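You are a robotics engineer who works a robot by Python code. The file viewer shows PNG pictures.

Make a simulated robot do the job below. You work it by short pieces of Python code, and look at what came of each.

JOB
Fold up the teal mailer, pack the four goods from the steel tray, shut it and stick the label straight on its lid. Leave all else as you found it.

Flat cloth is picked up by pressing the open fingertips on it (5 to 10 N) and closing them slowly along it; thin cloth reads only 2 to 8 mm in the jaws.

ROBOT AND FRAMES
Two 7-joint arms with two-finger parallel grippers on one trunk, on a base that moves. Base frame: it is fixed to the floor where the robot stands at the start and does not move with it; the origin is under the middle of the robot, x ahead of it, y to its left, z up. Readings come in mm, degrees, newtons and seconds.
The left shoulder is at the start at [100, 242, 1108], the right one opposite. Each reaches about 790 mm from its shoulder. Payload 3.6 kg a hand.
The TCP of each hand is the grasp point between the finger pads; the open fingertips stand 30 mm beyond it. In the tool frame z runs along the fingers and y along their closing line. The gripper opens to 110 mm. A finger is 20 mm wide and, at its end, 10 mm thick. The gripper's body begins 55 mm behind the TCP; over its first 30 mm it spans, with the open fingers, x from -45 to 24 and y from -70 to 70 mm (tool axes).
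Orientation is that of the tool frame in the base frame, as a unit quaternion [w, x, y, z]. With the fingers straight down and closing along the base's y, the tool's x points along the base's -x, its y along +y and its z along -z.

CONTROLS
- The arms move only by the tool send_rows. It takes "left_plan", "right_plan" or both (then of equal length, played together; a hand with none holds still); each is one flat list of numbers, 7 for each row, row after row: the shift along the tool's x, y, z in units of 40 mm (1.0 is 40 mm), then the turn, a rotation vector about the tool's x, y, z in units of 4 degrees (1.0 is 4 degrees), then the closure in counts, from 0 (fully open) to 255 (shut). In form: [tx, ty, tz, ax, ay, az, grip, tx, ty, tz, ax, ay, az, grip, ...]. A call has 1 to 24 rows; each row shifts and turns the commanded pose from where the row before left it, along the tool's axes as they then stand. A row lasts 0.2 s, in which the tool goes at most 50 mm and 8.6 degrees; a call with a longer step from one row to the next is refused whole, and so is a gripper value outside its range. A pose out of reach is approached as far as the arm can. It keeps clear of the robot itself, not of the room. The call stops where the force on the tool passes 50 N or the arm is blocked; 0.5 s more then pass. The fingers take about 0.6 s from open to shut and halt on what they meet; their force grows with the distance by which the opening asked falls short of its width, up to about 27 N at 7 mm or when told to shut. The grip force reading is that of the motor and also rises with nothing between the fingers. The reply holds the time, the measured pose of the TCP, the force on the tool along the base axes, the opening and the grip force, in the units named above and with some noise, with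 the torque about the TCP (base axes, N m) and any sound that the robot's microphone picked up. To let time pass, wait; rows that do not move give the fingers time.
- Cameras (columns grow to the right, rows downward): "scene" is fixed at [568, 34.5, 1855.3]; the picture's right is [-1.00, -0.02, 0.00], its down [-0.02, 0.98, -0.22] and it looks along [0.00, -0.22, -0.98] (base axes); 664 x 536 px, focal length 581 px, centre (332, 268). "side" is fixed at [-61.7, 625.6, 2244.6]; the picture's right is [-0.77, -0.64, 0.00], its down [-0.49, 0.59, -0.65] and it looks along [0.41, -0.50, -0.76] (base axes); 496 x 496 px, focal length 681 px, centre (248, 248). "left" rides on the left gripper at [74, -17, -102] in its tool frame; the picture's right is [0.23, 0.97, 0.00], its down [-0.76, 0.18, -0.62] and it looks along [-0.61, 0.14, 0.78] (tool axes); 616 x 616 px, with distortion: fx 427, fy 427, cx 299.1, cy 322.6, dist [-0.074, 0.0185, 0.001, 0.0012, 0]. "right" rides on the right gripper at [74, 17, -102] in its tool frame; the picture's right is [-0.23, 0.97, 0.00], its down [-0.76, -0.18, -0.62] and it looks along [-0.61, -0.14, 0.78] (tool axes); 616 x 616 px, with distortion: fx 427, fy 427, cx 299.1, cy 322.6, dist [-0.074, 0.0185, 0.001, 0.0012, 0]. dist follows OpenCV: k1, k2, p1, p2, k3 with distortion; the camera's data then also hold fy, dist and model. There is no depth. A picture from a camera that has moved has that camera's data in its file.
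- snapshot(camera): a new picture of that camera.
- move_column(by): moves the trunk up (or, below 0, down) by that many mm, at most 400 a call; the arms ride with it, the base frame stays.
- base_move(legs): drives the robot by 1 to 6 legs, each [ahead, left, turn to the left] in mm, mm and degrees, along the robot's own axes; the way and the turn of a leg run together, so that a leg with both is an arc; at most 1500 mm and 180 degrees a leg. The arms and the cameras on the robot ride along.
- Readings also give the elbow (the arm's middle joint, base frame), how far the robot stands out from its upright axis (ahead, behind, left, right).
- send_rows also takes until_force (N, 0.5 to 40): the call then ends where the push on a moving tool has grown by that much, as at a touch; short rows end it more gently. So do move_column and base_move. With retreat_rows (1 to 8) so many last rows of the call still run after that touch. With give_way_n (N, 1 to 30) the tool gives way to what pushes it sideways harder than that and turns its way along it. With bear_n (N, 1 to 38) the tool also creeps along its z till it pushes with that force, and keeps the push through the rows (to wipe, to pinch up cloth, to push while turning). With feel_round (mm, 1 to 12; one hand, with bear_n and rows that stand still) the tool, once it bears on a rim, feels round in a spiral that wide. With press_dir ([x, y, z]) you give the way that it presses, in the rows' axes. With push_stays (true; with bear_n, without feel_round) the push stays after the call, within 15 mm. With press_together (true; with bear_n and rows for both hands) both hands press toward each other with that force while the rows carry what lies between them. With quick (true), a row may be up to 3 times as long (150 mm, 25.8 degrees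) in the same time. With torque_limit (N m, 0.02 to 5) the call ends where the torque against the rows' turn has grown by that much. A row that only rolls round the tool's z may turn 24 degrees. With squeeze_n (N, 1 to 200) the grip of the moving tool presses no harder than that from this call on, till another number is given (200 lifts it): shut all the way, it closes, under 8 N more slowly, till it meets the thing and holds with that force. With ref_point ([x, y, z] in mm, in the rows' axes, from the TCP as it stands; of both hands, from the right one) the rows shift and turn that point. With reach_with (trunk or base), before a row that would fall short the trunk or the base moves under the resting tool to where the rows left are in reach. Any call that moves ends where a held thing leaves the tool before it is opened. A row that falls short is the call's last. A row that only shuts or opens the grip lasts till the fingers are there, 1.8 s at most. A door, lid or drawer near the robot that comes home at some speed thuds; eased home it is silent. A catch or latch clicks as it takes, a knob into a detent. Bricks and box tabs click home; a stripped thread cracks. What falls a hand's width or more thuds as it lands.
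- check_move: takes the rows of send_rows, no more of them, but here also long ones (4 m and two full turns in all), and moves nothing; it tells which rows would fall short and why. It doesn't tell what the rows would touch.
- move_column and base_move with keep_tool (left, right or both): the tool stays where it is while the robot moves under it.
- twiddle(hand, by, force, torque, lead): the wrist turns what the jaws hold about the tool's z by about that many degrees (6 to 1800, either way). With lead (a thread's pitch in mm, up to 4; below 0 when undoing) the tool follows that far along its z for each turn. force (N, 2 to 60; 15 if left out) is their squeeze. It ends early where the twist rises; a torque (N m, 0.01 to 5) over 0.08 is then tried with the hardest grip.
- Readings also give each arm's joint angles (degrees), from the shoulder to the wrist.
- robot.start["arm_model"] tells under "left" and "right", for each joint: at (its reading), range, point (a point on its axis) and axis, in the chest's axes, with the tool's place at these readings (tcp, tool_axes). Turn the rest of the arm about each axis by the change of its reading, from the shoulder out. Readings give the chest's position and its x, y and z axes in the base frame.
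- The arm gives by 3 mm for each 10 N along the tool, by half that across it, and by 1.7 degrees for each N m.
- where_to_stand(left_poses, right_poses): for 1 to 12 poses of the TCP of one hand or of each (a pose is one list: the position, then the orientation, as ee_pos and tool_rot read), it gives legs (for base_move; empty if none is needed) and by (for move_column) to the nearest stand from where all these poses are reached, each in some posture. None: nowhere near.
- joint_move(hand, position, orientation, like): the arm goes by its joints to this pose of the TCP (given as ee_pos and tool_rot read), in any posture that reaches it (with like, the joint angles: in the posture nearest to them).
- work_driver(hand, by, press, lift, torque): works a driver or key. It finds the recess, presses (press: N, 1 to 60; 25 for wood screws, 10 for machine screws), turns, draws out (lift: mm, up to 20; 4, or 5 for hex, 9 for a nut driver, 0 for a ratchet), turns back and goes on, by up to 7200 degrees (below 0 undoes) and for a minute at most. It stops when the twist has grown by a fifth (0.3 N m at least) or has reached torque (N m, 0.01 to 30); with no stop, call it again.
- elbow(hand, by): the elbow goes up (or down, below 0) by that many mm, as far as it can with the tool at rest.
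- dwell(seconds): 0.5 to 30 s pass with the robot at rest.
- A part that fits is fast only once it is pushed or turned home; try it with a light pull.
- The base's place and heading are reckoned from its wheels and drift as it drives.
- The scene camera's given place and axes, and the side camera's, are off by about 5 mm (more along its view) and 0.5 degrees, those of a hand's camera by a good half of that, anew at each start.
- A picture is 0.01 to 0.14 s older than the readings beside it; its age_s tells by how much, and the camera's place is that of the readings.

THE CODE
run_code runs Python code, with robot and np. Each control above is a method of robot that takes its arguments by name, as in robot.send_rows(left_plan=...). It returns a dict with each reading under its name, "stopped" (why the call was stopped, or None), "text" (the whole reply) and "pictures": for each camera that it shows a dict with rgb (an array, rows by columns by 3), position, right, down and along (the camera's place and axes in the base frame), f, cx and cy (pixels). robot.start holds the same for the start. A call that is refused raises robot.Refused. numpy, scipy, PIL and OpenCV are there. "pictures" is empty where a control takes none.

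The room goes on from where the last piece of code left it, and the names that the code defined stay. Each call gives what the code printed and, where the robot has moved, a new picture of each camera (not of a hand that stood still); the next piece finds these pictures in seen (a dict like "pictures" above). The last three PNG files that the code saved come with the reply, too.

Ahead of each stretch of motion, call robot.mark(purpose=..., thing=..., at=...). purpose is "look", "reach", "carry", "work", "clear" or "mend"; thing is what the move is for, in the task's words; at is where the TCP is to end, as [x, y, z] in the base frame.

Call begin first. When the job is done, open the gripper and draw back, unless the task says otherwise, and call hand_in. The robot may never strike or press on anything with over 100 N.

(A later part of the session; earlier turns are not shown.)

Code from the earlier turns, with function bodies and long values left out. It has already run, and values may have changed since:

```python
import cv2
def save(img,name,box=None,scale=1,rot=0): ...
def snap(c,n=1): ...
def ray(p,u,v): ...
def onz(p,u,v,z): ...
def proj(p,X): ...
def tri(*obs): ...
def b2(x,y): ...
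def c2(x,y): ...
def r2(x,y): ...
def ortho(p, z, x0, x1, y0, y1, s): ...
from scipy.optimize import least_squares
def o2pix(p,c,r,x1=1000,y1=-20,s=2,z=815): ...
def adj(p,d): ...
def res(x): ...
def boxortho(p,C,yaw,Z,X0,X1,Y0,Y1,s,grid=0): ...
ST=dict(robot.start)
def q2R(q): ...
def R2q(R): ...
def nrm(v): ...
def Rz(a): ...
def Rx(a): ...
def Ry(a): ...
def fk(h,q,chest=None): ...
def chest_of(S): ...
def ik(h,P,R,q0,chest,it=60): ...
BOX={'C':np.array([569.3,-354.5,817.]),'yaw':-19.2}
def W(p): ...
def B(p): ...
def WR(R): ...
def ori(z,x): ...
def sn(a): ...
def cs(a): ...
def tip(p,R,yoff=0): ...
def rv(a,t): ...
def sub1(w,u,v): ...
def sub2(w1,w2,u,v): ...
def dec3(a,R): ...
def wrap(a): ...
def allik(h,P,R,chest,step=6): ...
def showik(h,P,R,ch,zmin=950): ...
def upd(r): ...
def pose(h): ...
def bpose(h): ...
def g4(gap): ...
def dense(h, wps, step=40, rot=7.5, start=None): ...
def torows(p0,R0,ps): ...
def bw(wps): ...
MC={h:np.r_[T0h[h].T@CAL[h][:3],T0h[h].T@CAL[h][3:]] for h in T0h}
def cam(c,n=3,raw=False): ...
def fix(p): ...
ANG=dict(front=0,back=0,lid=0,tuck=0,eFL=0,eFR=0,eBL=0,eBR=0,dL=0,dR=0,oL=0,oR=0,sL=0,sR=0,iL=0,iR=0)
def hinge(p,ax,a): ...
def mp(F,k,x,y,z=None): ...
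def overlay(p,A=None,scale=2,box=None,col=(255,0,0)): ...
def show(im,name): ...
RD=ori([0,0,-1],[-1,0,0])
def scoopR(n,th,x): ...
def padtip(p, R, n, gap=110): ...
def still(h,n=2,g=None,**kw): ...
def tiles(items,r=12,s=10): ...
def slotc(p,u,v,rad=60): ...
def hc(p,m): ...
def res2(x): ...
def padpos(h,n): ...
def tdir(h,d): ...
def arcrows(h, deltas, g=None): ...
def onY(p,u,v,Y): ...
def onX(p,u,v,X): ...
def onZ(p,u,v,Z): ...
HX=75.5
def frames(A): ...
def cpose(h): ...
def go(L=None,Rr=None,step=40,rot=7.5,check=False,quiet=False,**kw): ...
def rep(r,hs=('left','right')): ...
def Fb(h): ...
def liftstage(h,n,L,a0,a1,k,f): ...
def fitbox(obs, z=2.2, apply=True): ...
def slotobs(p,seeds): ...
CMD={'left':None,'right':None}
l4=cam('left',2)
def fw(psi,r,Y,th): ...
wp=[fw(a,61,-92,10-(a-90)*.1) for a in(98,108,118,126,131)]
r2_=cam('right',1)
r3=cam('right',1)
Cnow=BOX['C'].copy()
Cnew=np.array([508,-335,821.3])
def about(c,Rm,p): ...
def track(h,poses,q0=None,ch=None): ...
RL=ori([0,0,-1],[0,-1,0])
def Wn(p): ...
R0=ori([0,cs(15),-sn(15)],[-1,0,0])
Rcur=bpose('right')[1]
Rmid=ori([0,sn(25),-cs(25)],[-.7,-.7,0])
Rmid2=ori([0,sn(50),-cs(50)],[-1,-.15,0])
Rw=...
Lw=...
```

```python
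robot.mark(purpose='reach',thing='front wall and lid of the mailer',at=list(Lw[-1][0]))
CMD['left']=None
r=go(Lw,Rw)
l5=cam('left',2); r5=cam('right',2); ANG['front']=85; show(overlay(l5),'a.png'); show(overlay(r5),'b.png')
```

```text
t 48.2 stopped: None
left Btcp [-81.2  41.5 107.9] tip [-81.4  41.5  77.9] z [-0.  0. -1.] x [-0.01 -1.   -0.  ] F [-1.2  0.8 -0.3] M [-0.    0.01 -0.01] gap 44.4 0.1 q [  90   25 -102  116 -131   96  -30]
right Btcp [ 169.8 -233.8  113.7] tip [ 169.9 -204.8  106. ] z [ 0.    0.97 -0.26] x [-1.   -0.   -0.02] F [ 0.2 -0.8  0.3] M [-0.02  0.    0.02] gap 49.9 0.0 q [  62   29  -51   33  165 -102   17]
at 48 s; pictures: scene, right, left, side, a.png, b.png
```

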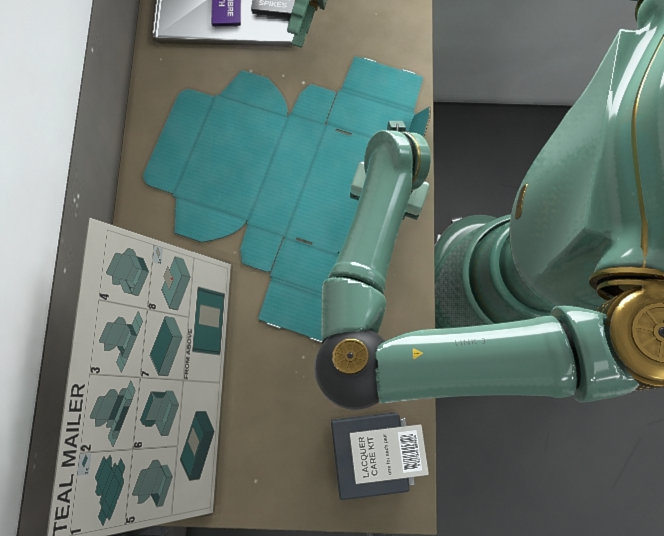

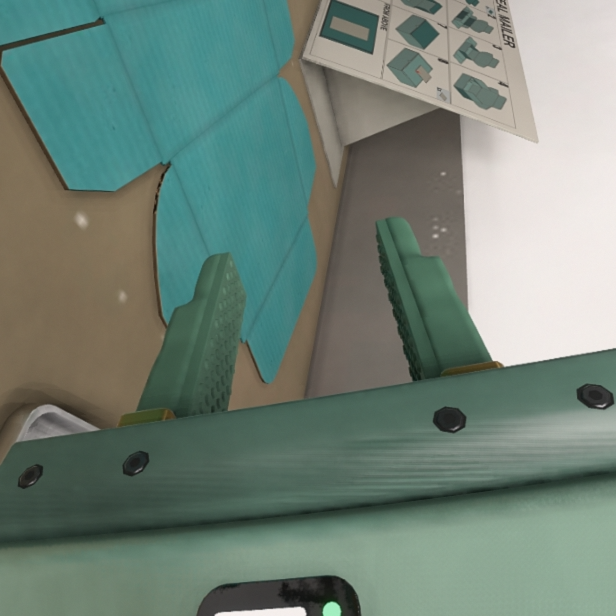

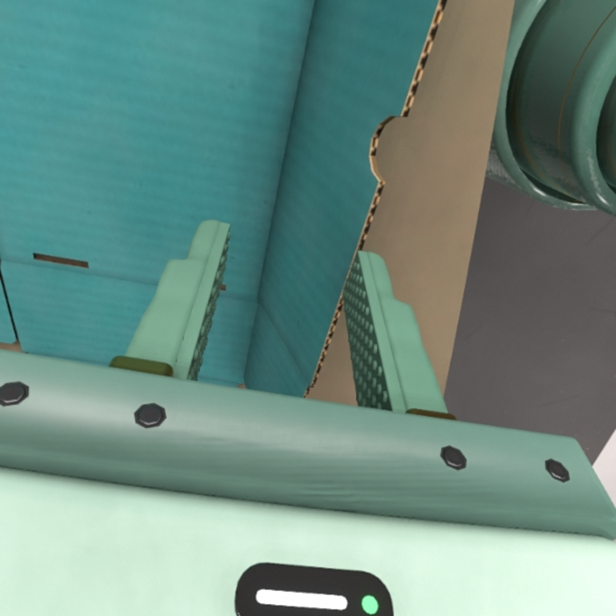

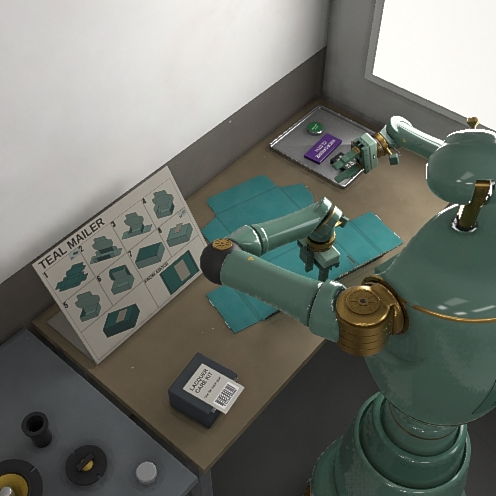

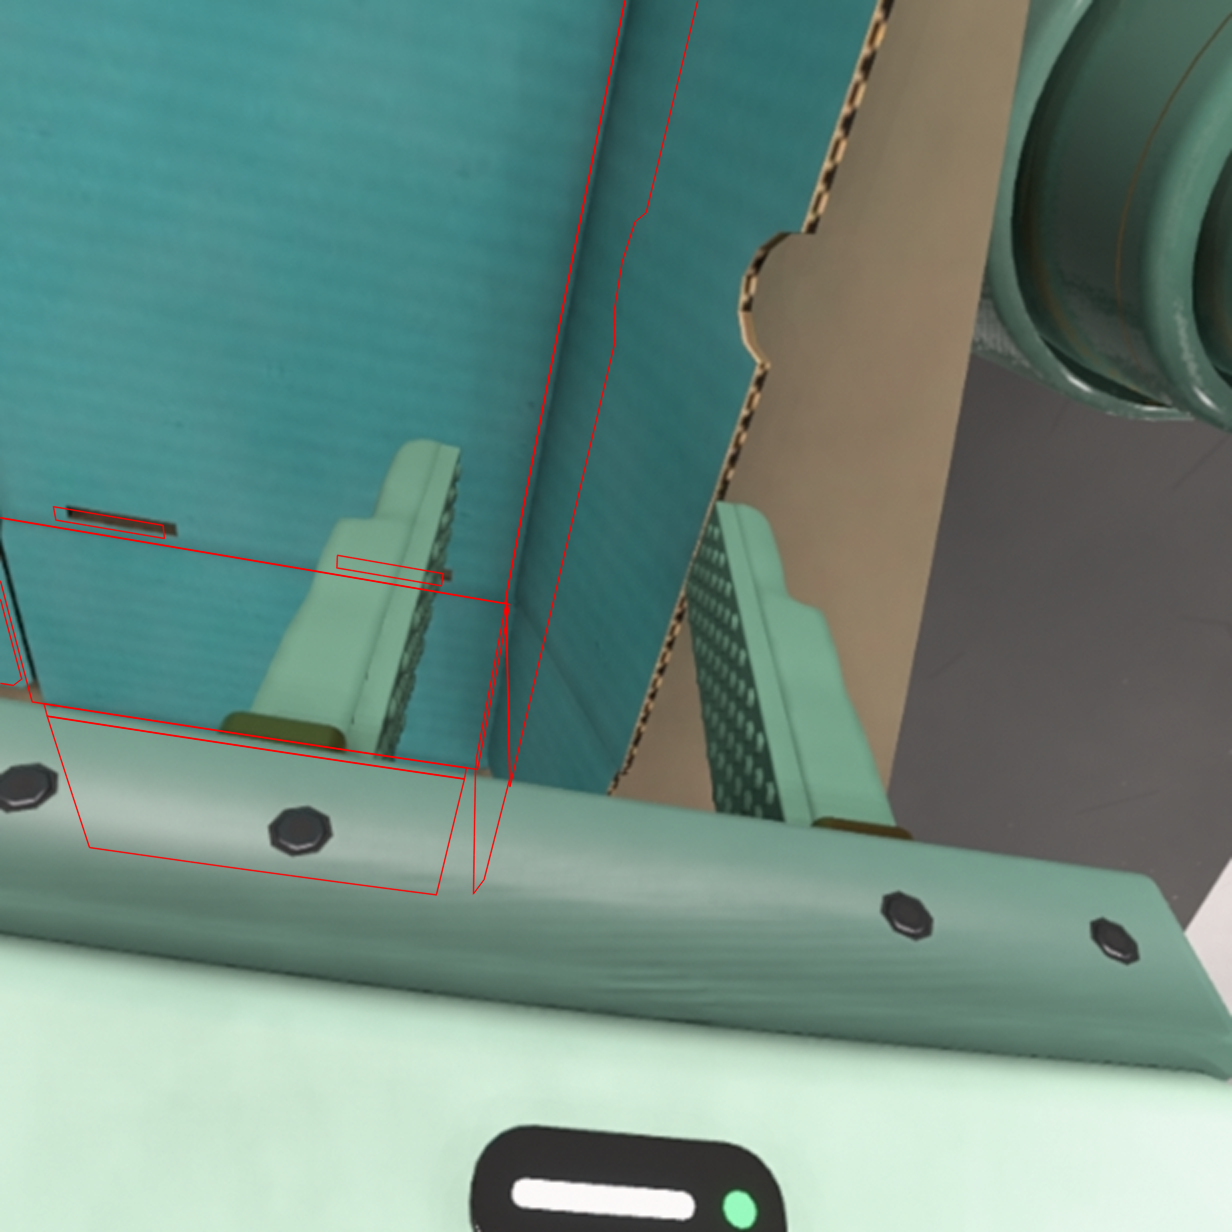

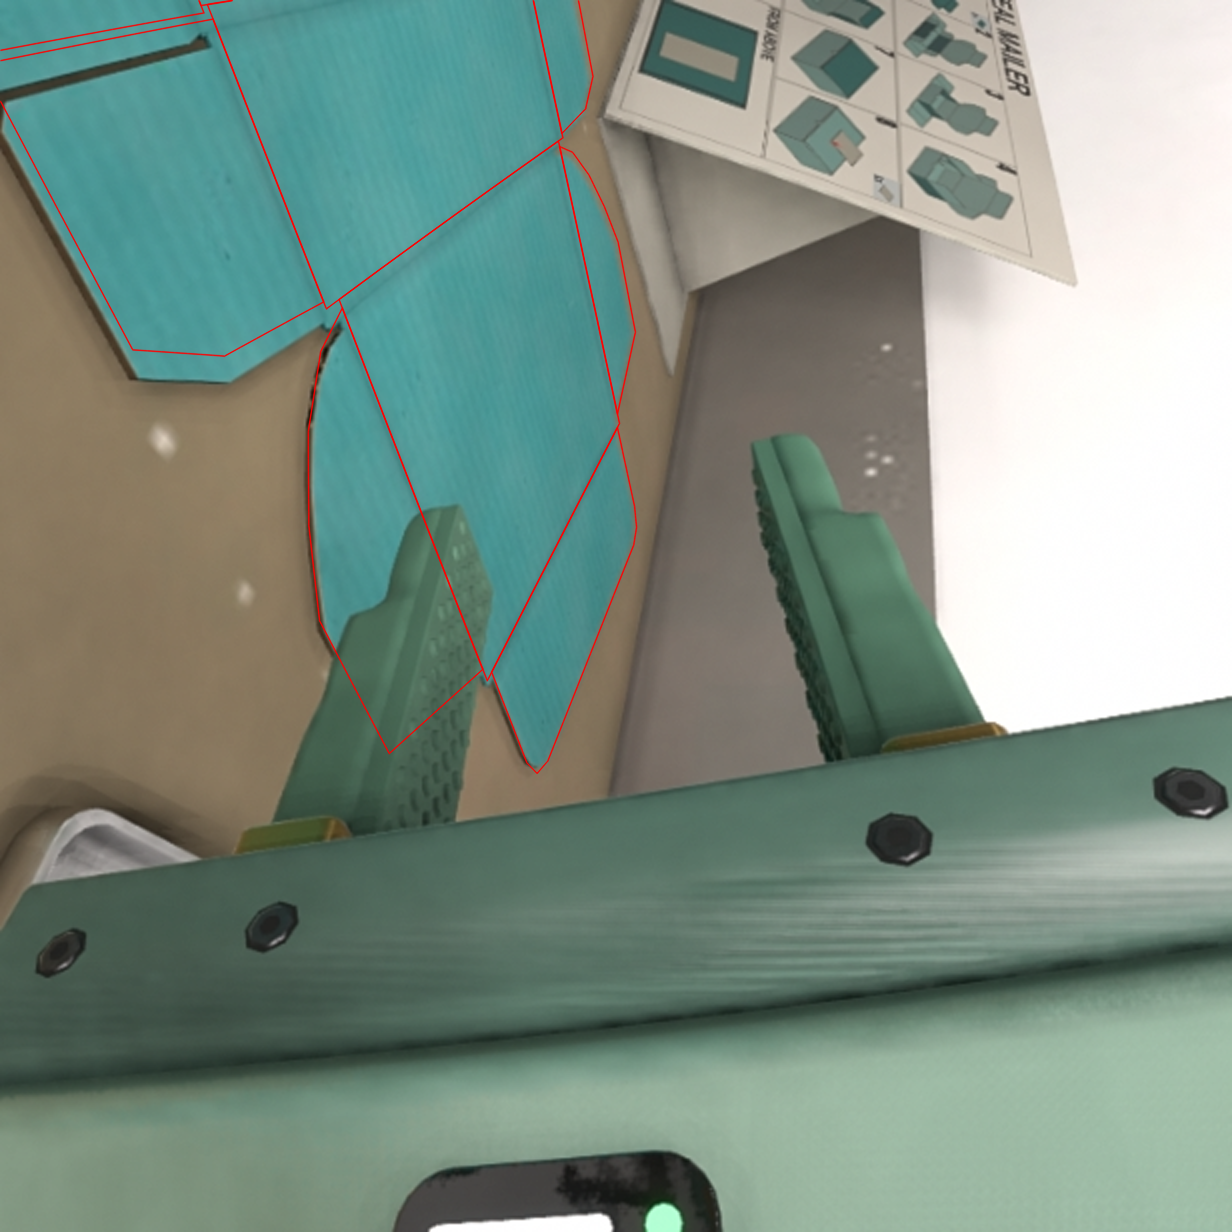

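```python
fitbox(slotobs(l5,[(60,260,1,1)])+[(r5,104,21,77.5,-117),(r5,166,165,149.5,-113),(r5,67,189,132,-187.7)])
def pang(p,u,v,key,pt,A=None,rng=(-30,200)):
    best=None
    for a in np.arange(*rng,.5):
        e=np.linalg.norm(proj(p,W(mp(frames(dict(A or ANG,**{key:a})),*pt)))[0]-[u,v])
        if best is None or e<best[1]: best=(a,round(e,1))
    return best
print(pang(l5,401,116,'front',('front',-150,-10)),pang(l5,379,182,'front',('front',-150,10)))
ANG['front']=pang(l5,401,116,'front',('front',-150,-10))[0]
show(overlay(l5),'a.png')
l5b=cam('left',1); print(ST['clock'],np.abs(l5b['rgb'].astype(int)-l5['rgb']).mean()); print(bpose('left'))
```

```text
fit [ 548.9 -349.7] -16.32 res [[-0.1, 4.6], [-0.8, 4.1], [0.9, -2.6], [1.0, -4.5], [-1.0, -1.6]]
(np.float64(65.0), np.float64(22.2)) (np.float64(65.5), np.float64(24.1))
48.2 1.5408110558272896
(array([-81.11071948,  48.43262026, 107.9       ]), array([[-0.03057831, -0.99952273, -0.00438977],
       [-0.99953211,  0.0305748 ,  0.00086532],
       [-0.00073069,  0.00441417, -0.99998999]]))
at 48 s; pictures: a.png
```

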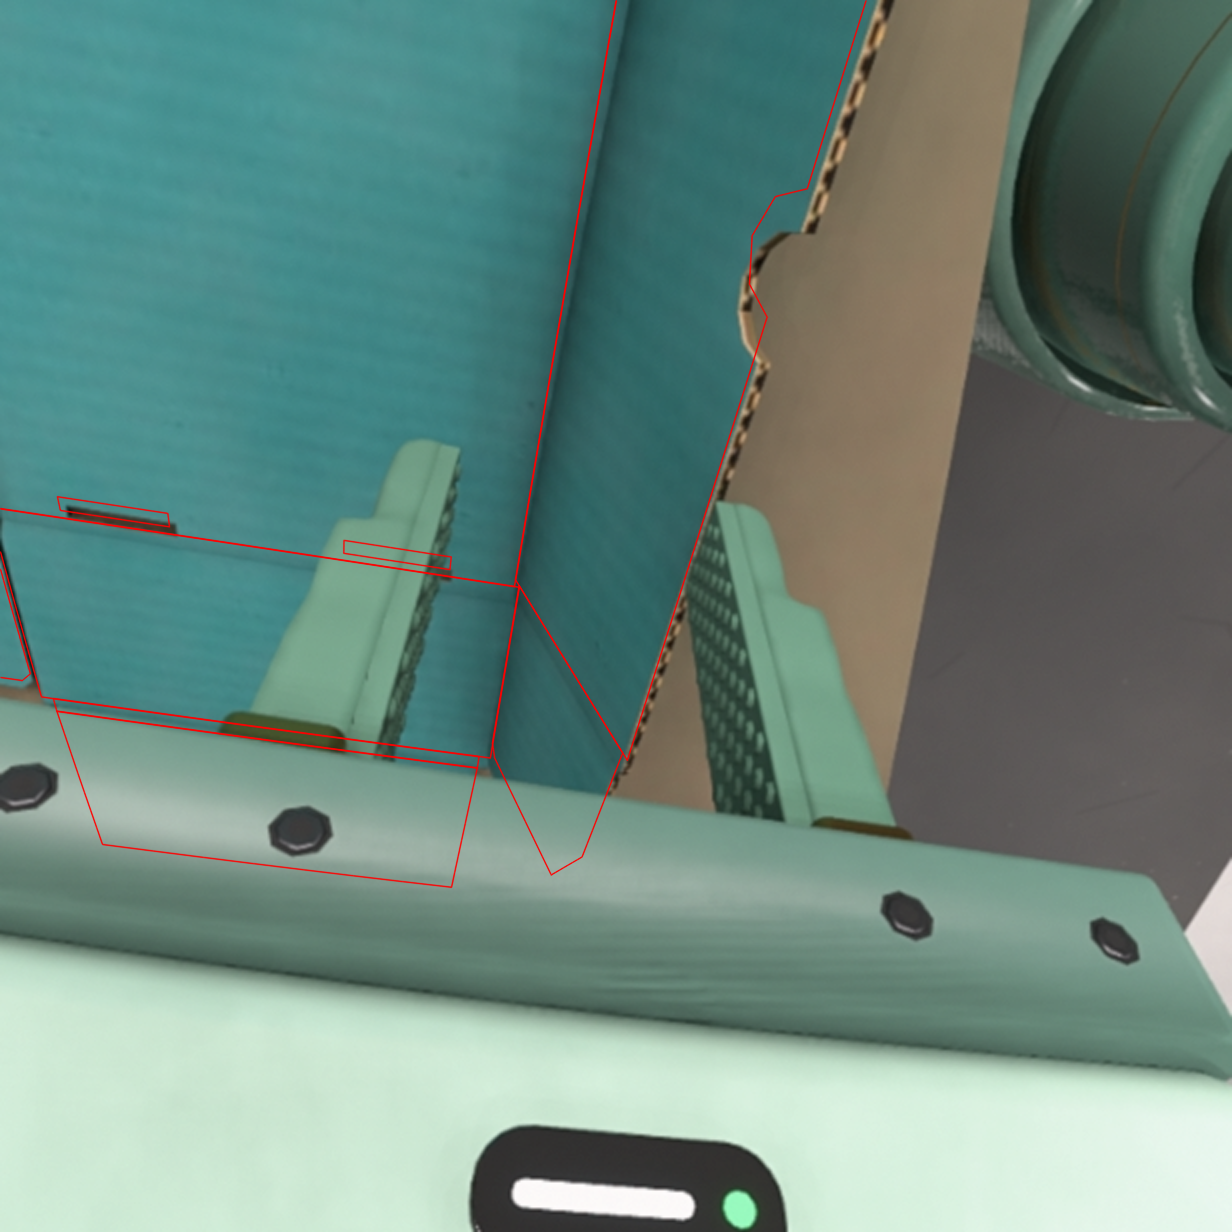

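```python
def fit(obs,free=(),apply=True,pose_free=True,prior=8):
    C0_,y0=BOX['C'].copy(),BOX['yaw']
    def rs(x):
        A=dict(ANG,**{k:x[3+i] for i,k in enumerate(free)}); F=frames(A); r=[]
        for o in obs:
            p,u,v,k=o[:4]; r+=list((proj(p,C0_+[x[0],x[1],0]+Rz(y0+x[2])@mp(F,k,*o[4:]))[0]-[u,v])/(1.5 if p['name'] in MC else 1.))
        w=prior if pose_free else 1e-3
        return np.r_[r,x[0]/w,x[1]/w,x[2]/w*2]
    f=least_squares(rs,np.r_[0,0,0,[ANG[k] for k in free]]); x=f.x
    print('fit C',(C0_[:2]+x[:2]).round(1),'yaw %.2f'%(y0+x[2]),{k:round(float(x[3+i]),1) for i,k in enumerate(free)},'res',f.fun[:-3].round(1))
    if apply:
        BOX['C']=C0_+[x[0],x[1],0]; BOX['yaw']=y0+x[2]
        for i,k in enumerate(free): ANG[k]=float(x[3+i])
def so(p,seeds): return [(o[0],o[1],o[2],'base',o[3],o[4]) for o in slotobs(p,seeds)]
fit(so(l5,[(60,260,1,1)])+[(l5,401,116,'front',-150,-10),(l5,379,182,'front',-150,10),(l5,225,288,'base',-55.6,113.6),(r5,104,21,'base',77.5,-117),(r5,166,165,'back',149.5,-113),(r5,67,189,'eBR',132,-187.7),(r5,245,341,'lid',299,-109.5)],['front'])
show(overlay(l5),'a.png')
def wallR(a,x): return ori([cs(a),0,-sn(a)],x)
RL=wallR(72,[0,-1,0]); gp=lambda a,r,Y: np.array([-HX-r*cs(a)-1.5*sn(a),Y,2+r*sn(a)-1.5*cs(a)])
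CMD['left']=None
Lw=bw([(gp(66,104,38),RL,g4(44),3),(gp(69,62,38),RL,g4(36),3)])
go(Lw,check=True)
```

```text
fit C [ 550.9 -345.3] yaw -16.90 {'front': 63.5} res [-3.6 -0.6 -4.1 -0.4 -0.5 -1.5  0.9 -4.9 -3.  -1.1  3.4 -4.6  2.5 -6.3  4.2 -4.6  0.7 -1.1]
6 rows: every row is in reach
at 48 s; pictures: scene, side, a.png
```

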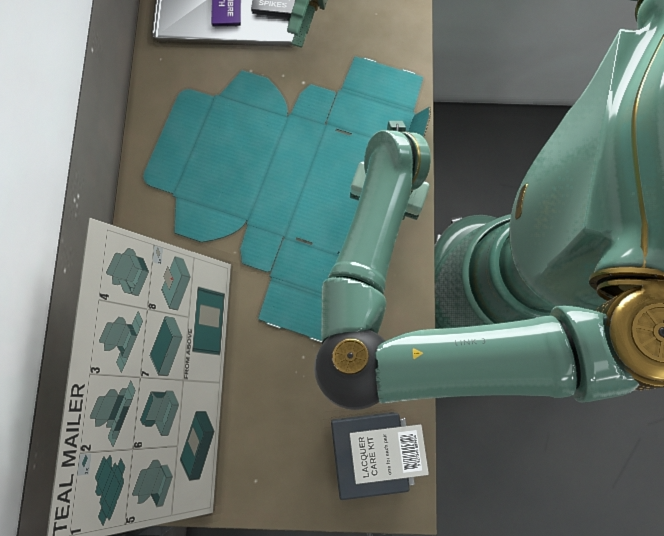

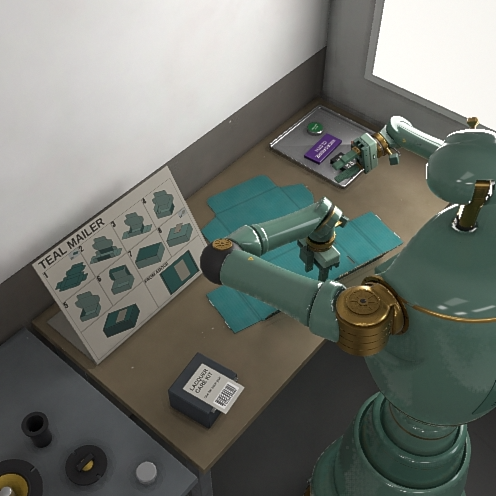

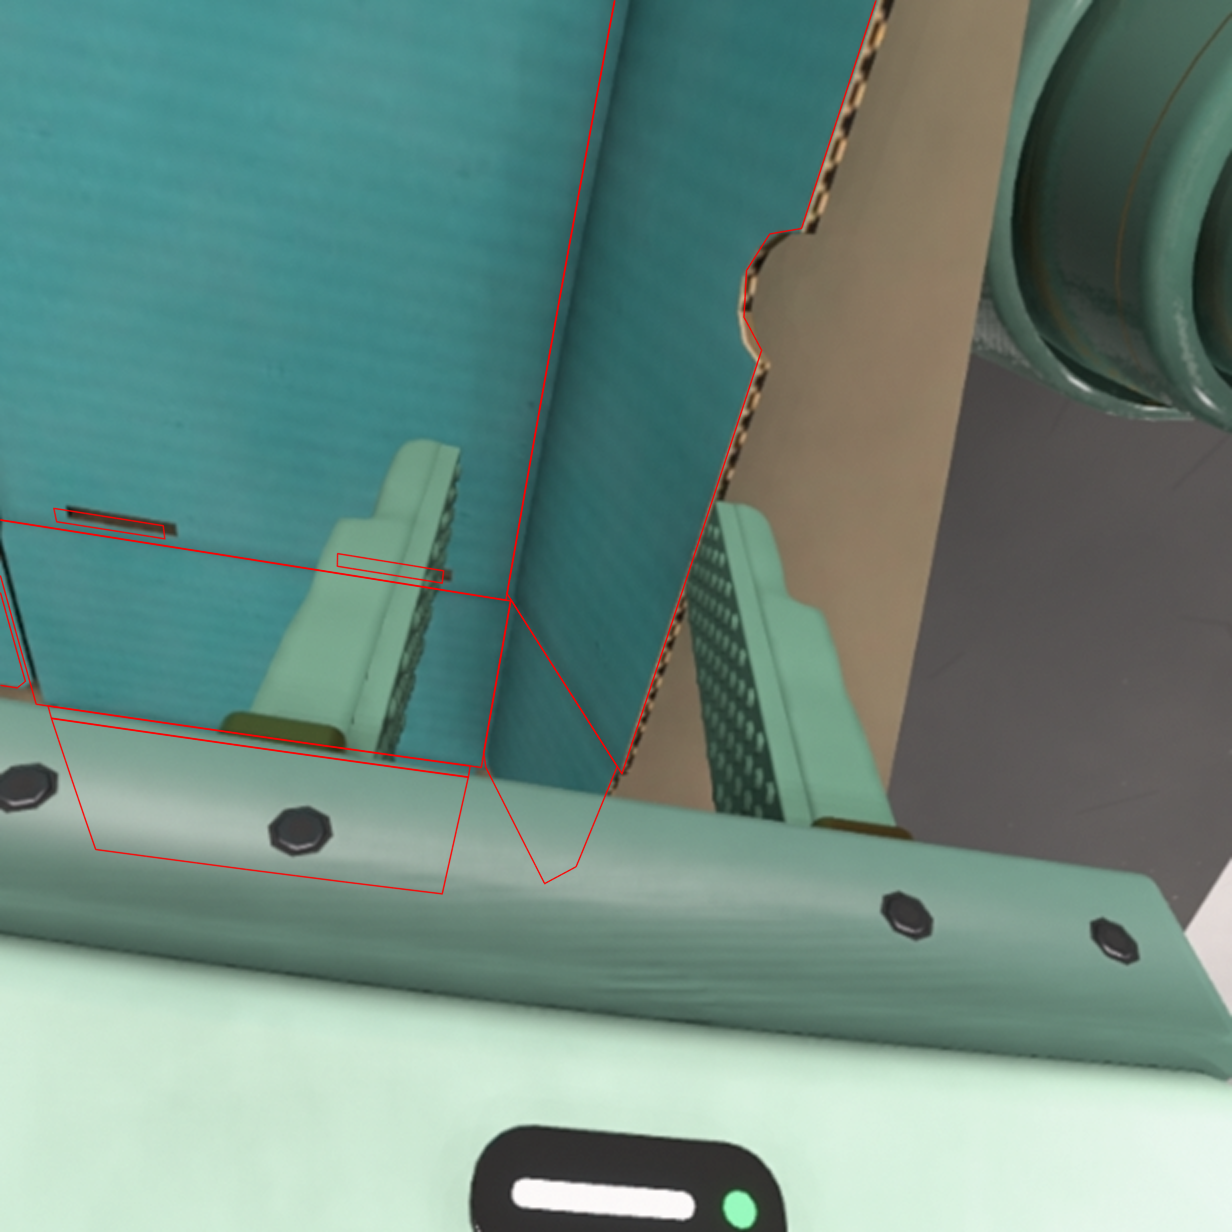

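```python
fit(so(l5,[(60,260,1,1)])+[(l5,401,116,'front',-150,-10),(l5,379,182,'front',-150,10),(l5,225,288,'base',-55.6,113.6),(l5,19,343,'oL',77,194.3)],['front'])
Lw=bw([(gp(66,104,38),RL,g4(44),3),(gp(68,62,38),RL,g4(36),3)])
robot.mark(purpose='reach',thing='front wall of the mailer',at=list(Lw[-1][0]))
r=go(Lw)
r=go(bw([(gp(71,62,38),RL,255,2),(gp(71,62,38),RL,255,2)]))
l6=cam('left',1); show(overlay(l6,dict(ANG,front=72)),'a.png')
```

```text
fit C [ 545.2 -344.8] yaw -18.06 {'front': 68.4} res [ 0.1 -1.6 -0.7 -2.  -0.3  1.9  0.1 -1.5  0.7 -0.6  0.2  4.1]
t 50.0 stopped: None
left Btcp [-102.3   37.4   61.2] tip [-93.3  37.4  32.6] z [ 0.3   0.   -0.95] x [ 0. -1.  0.] F [0.6 0.1 0.3] M [-0.02  0.   -0.02] gap 35.2 0.0 q [  87   21 -115  126 -161   94   -8]
t 50.8 stopped: None
left Btcp [-98.6  36.9  64.4] tip [-89.4  36.9  35.8] z [ 0.31 -0.   -0.95] x [ 0. -1.  0.] F [-1.1 -1.5  7. ] M [-0.02 -0.12  0.06] gap 2.7 27.2 q [  88   21 -115  126 -160   94   -8]
at 51 s; pictures: scene, left, side, a.png
```

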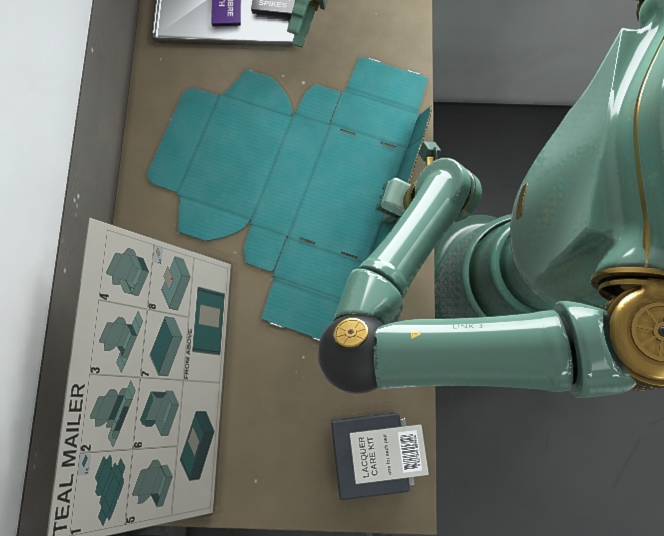

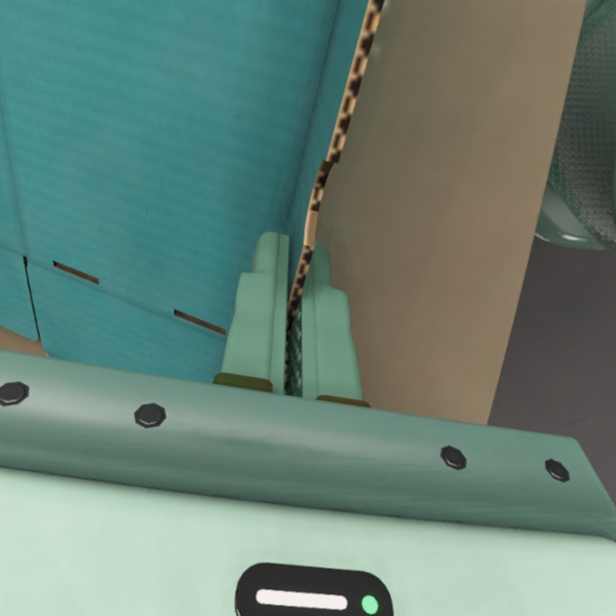

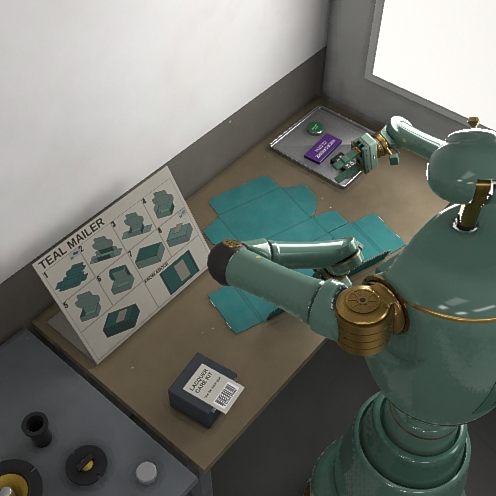

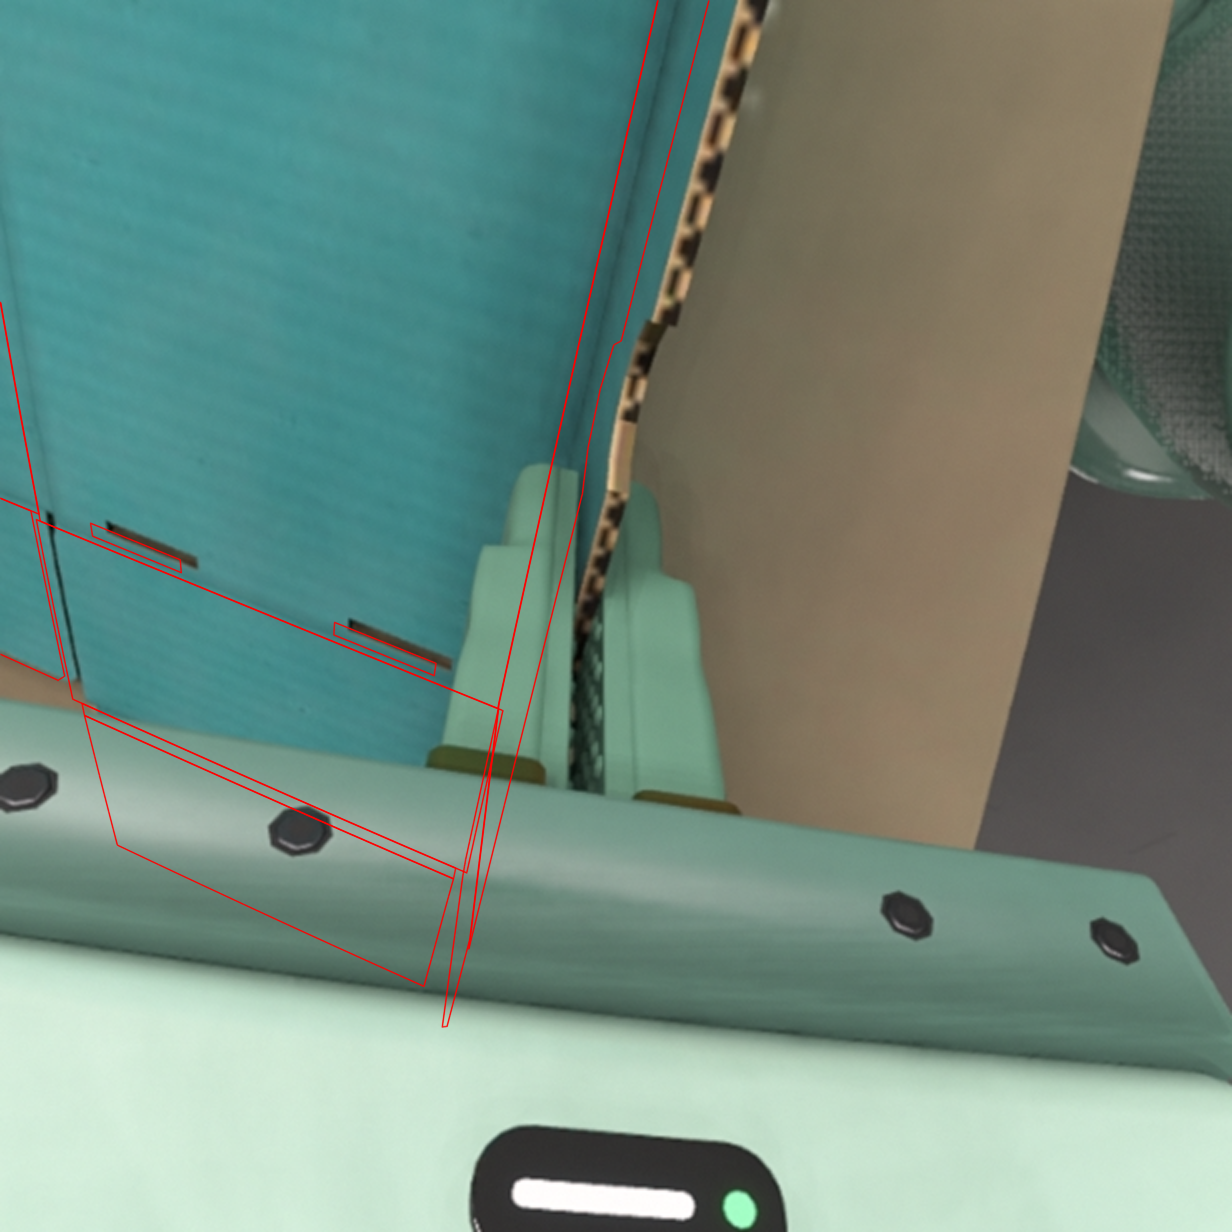

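```python
BOX['C']=W([-6,-.5,0]); ANG['front']=72
gL,RgL=gp(71,62,38)+[6,.5,0],RL
BOX['C']=Cnew.copy(); d0=B(cpose('left')[0])-gL; print(d0)
def rollL(a,t): return (about([0,220,0],Rx(-a),gL)+d0*(1-t),Rx(-a)@RgL,255)
Lw=bw([rollL(2,.1),rollL(5,.4),rollL(9,.75),rollL(13,.95),rollL(15,1)+(2,)])
go(Lw,check=True)
robot.mark(purpose='carry',thing='teal mailer (tilt it to get under the lid)',at=list(Lw[-1][0]))
r=go(Lw)
r6=cam('right',2); show(cv2.resize(r6['rgb'],None,fx=2,fy=2),'a.png')
```

```text
[32.41234797  1.70713342  0.        ]
6 rows: every row is in reach
t 52.6 stopped: None
left Btcp [-92.6  58.6 107. ] tip [-83.5  51.2  79.4] z [ 0.31 -0.25 -0.92] x [ 0.   -0.97  0.26] F [ 0.2 -0.3 -0.2] M [0.26 0.   0.02] gap 2.7 26.4 q [  86   38 -110  142 -162   85   -4]
at 53 s; pictures: scene, left, side, a.png
```

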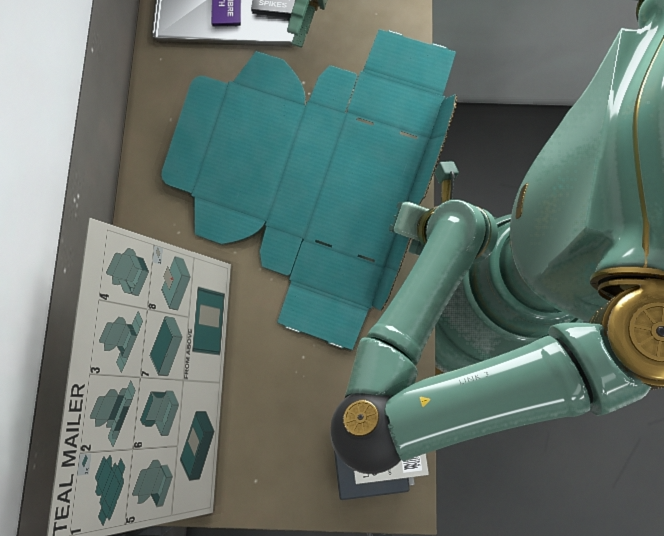

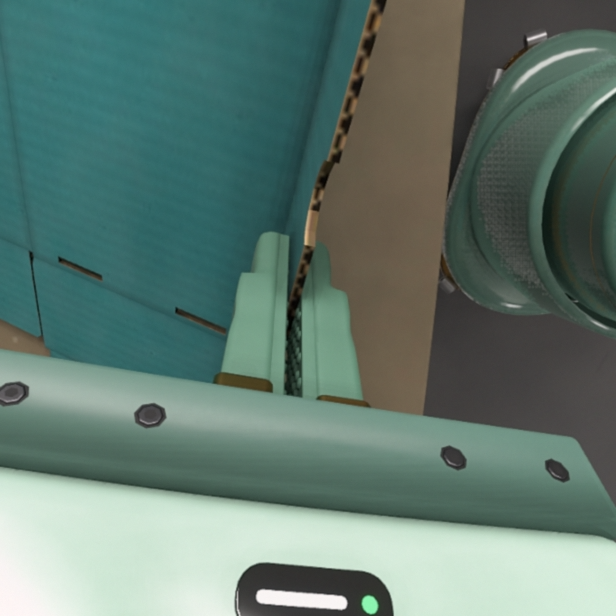

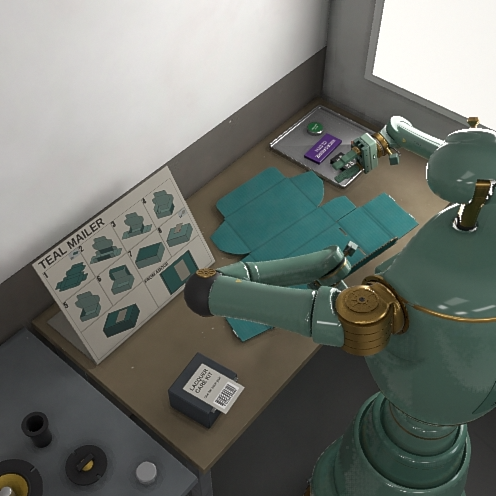

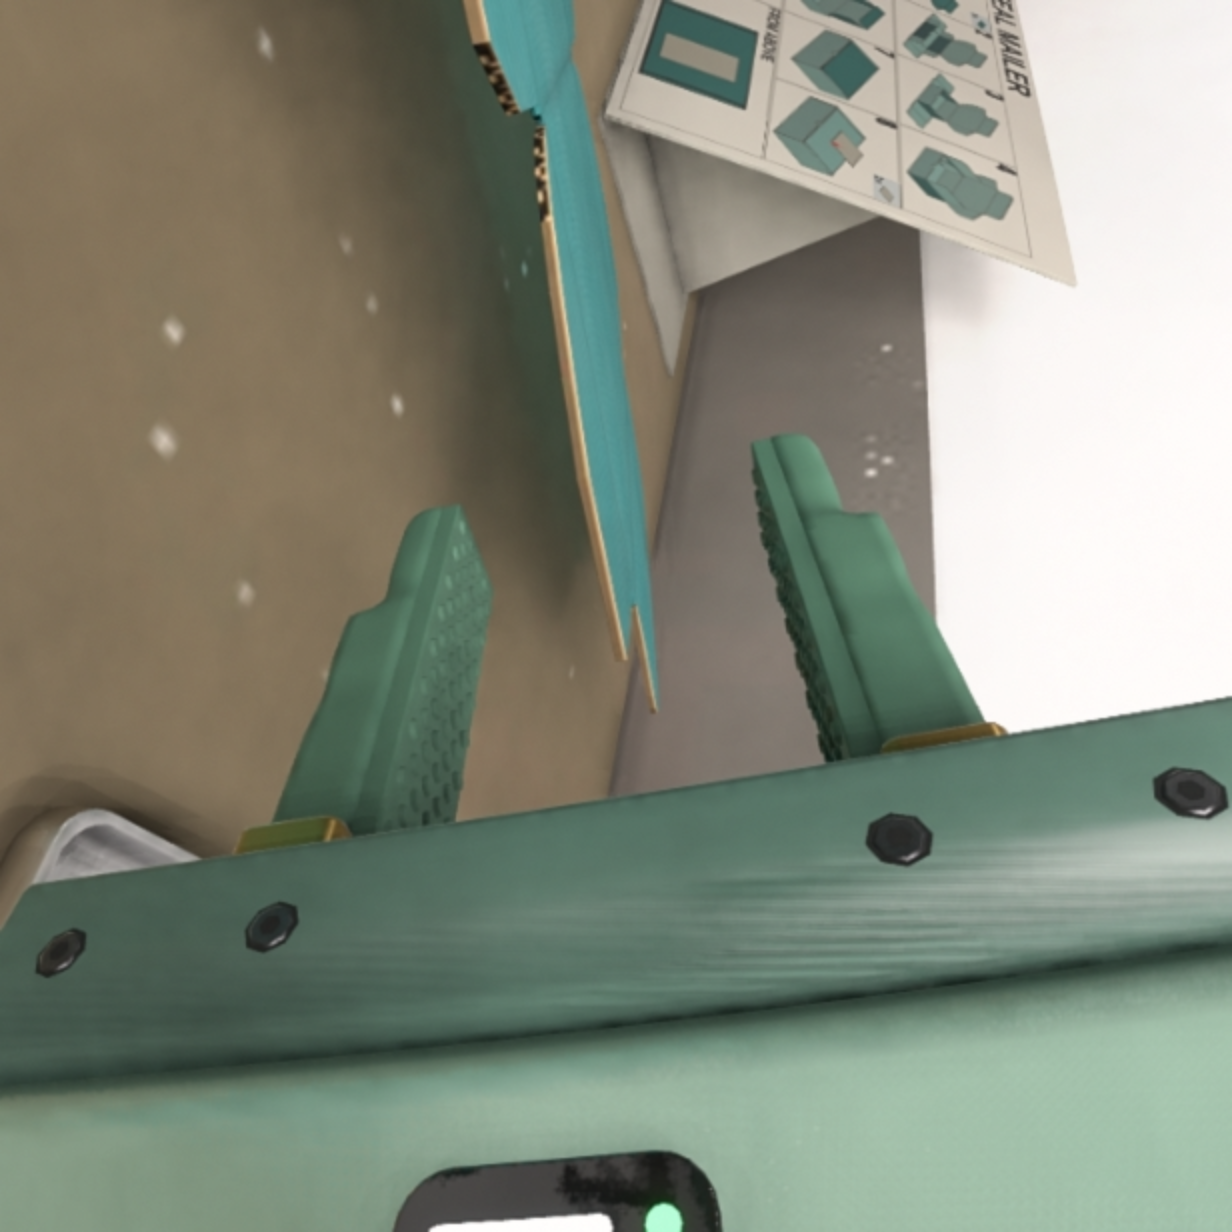

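```python
s6=cam('scene',3)
for (u,v),(a,b) in [((311,329),(258,52)),((293,242),(286,60)),((327,355),(196,77))]:
    X,e=tri((r6,u,v),(s6,a,b)); print(B(X).round(1),e)
for u,v,Y in[(311,329,-162),(293,242,-162)]: print(onY(r6,u,v,Y).round(1))
print(bpose('right')[0],cpose('right')[0].round(1),pose('right')[0])
Rw=bw([([214,-170,102],R0,g4(46)),([216,-132,92],R0,g4(30))]); go(None,Rw,check=True)
print(showik('right',Rw[-1][0],Rw[-1][1],chest_of(ST)))
```

```text
[ 272.8 -168.3   86.8] [1.2, 1.2]
[ 220.1 -169.6   88.7] [2.8, 2.8]
[368.  -93.3  63.8] [1.2, 1.2]
[ 279.6 -162.    84.5]
[ 227.2 -162.    86.5]
[ 213.68081197 -229.26090071  113.7       ] [ 635.6 -619.3  931.3] [ 640.1 -619.2  935. ]
3 rows: every row is in reach
m30 [  78   21 -116   32  -10   83  126] ez1109 (1036..1125) | m30 [ 56  13 -22  32 132 -99  21] ez1042 (1036..1125)
at 53 s; pictures: scene, side
```

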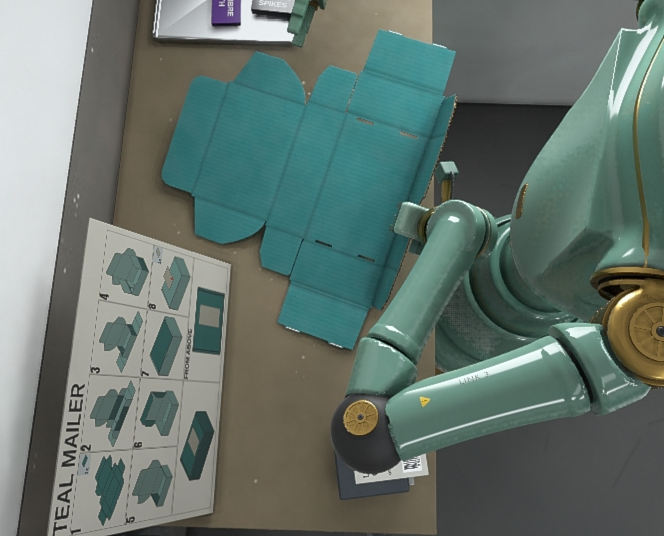

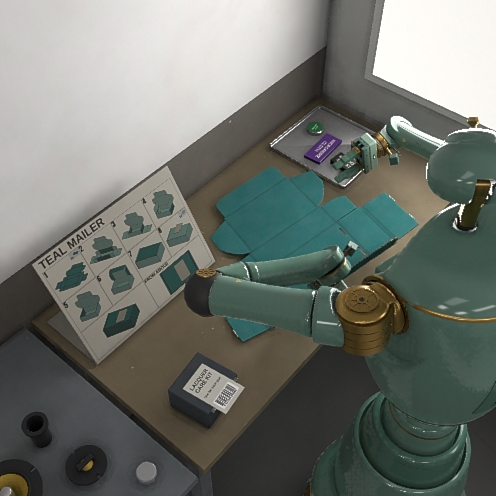

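```python
R1=Ry(-14)@R0
Rw=bw([([213,-178,102],Ry(-5)@R0,g4(46),2),([213,-130,87],R1,g4(32),3)])
robot.mark(purpose='reach',thing='lid of the mailer',at=list(Rw[-1][0]))
r=go(None,Rw)
r7=cam('right',1); show(r7['rgb'],'a.png')
def rollL2(a,pit): return (about([0,220,0],Rx(-a),about([-HX,0,0],Ry(-pit),gL))+[0,0,1.5],Rx(-a)@Ry(-pit)@RgL,255)
Lw=bw([rollL2(11,2),rollL2(7,5),rollL2(3,8),rollL2(0,10)+(2,)])
robot.mark(purpose='carry',thing='teal mailer',at=list(Lw[-1][0]))
r=go(Lw); rep(r,('right',))
```

```text
t 54.5 stopped: None
right Btcp [ 217.1 -129.5   92.5] tip [ 219.3 -100.5   84.9] z [ 0.07  0.96 -0.25] x [-0.97  0.   -0.25] F [-0.7  0.1 -0.2] M [-0.    0.01  0.  ] gap 31.9 0.1 q [ 54  19 -34  42 139 -86   5]
t 55.8 stopped: None
left Btcp [-99.5  39.4  65.5] tip [-86.   38.5  38.7] z [ 0.45 -0.03 -0.89] x [ 0.01 -1.    0.04] F [-0.3  0.5 -0.2] M [-0.12 -0.06  0.2 ] gap 2.7 26.7 q [ 110   -4 -141  136 -164   79   41]
  > left hand out of reach, approached as far as the arm can: row 5 (row 5: the arm would meet the robot's body; short by 6.0 mm and 2.0 degrees)
t 55.8 stopped: None
right Btcp [ 216.8 -129.5   91.6] tip [ 218.9 -100.5   84. ] z [ 0.07  0.97 -0.25] x [-0.97  0.   -0.25] F [-0.3 -1.3 -2. ] M [ 0.05 -0.03 -0.03] gap 32.0 0.0 q [ 53  19 -34  42 139 -86   5]
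  > left hand out of reach, approached as far as the arm can: row 5 (row 5: the arm would meet the robot's body; short by 6.0 mm and 2.0 degrees)
at 56 s; pictures: scene, right, left, side, a.png
```

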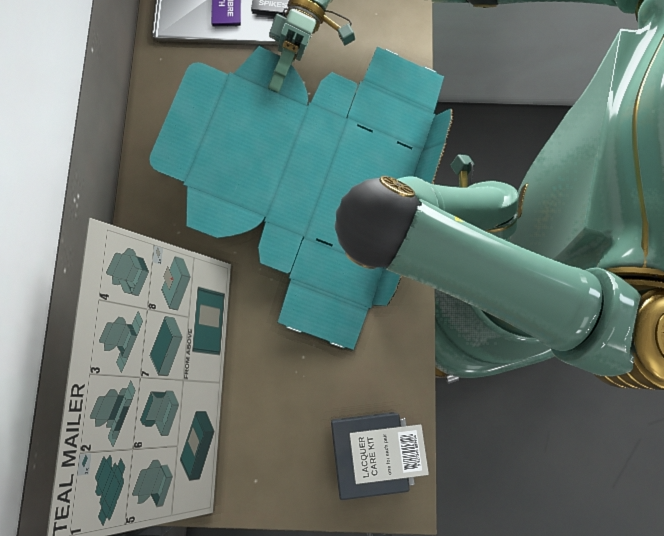

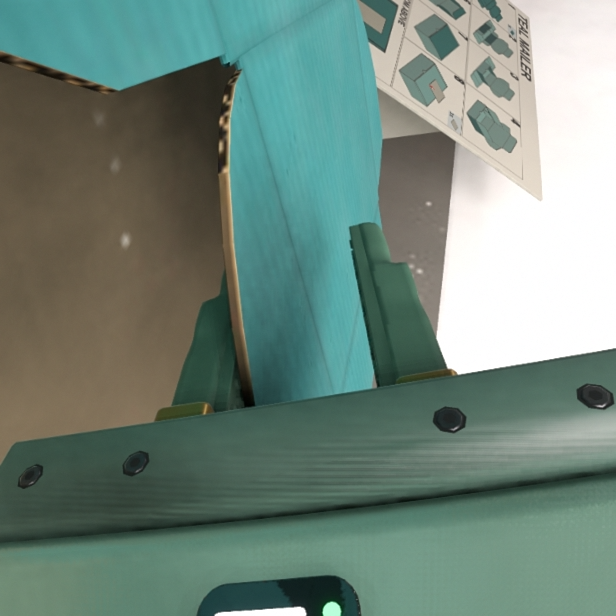

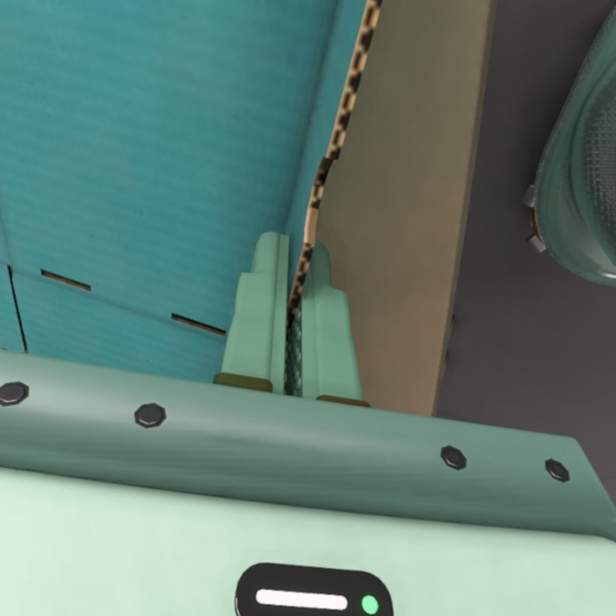

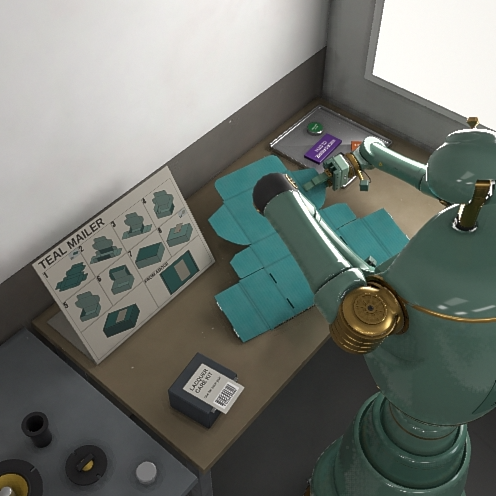

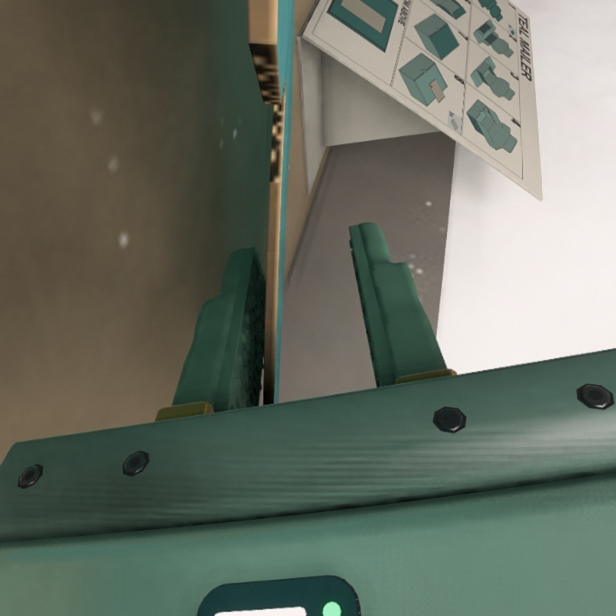

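```python
RV=ori([0,0,-1],[0,-1,0]); p,Rc=bpose('left')
Lw=bw([(p+[1,0,0],Rc,g4(92),2),(tip([-84,38,68],wallR(78,[0,-1,0])),wallR(78,[0,-1,0]),g4(92),2),(tip([-76,36,92],RV),RV,g4(88),2),(tip([-35,26,92],RV),RV,g4(66),2),(tip([-14,20,70],RV),RV,g4(56),2),(tip([-14,20,42],RV),RV,g4(56),2)])
go(Lw,check=True)
robot.mark(purpose='reach',thing='teal mailer (hold its base down)',at=list(W(tip([-14,20,3],RV))))
r=go(Lw); rep(r,('right',))
l7=cam('left',1); show(overlay(l7),'a.png')
```

```text
12 rows: every row is in reach
t 59.2 stopped: None
left Btcp [-12.6  19.4  73.4] tip [-12.6  19.8  43.4] z [ 0.    0.01 -1.  ] x [-0.01 -1.   -0.01] F [-0.1  1.   0. ] M [-0.01 -0.01  0.  ] gap 56.4 0.1 q [ 112    5 -133  106  -99   55  -17]
t 59.2 stopped: None
right Btcp [ 217.2 -129.9   91.8] tip [ 219.4 -100.9   84.2] z [ 0.07  0.96 -0.25] x [-0.97  0.   -0.25] F [ 0.4 -0.5 -0.4] M [ 0.01 -0.01 -0.02] gap 31.9 0.0 q [ 53  19 -34  43 139 -86   6]
at 59 s; pictures: scene, left, side, a.png
```

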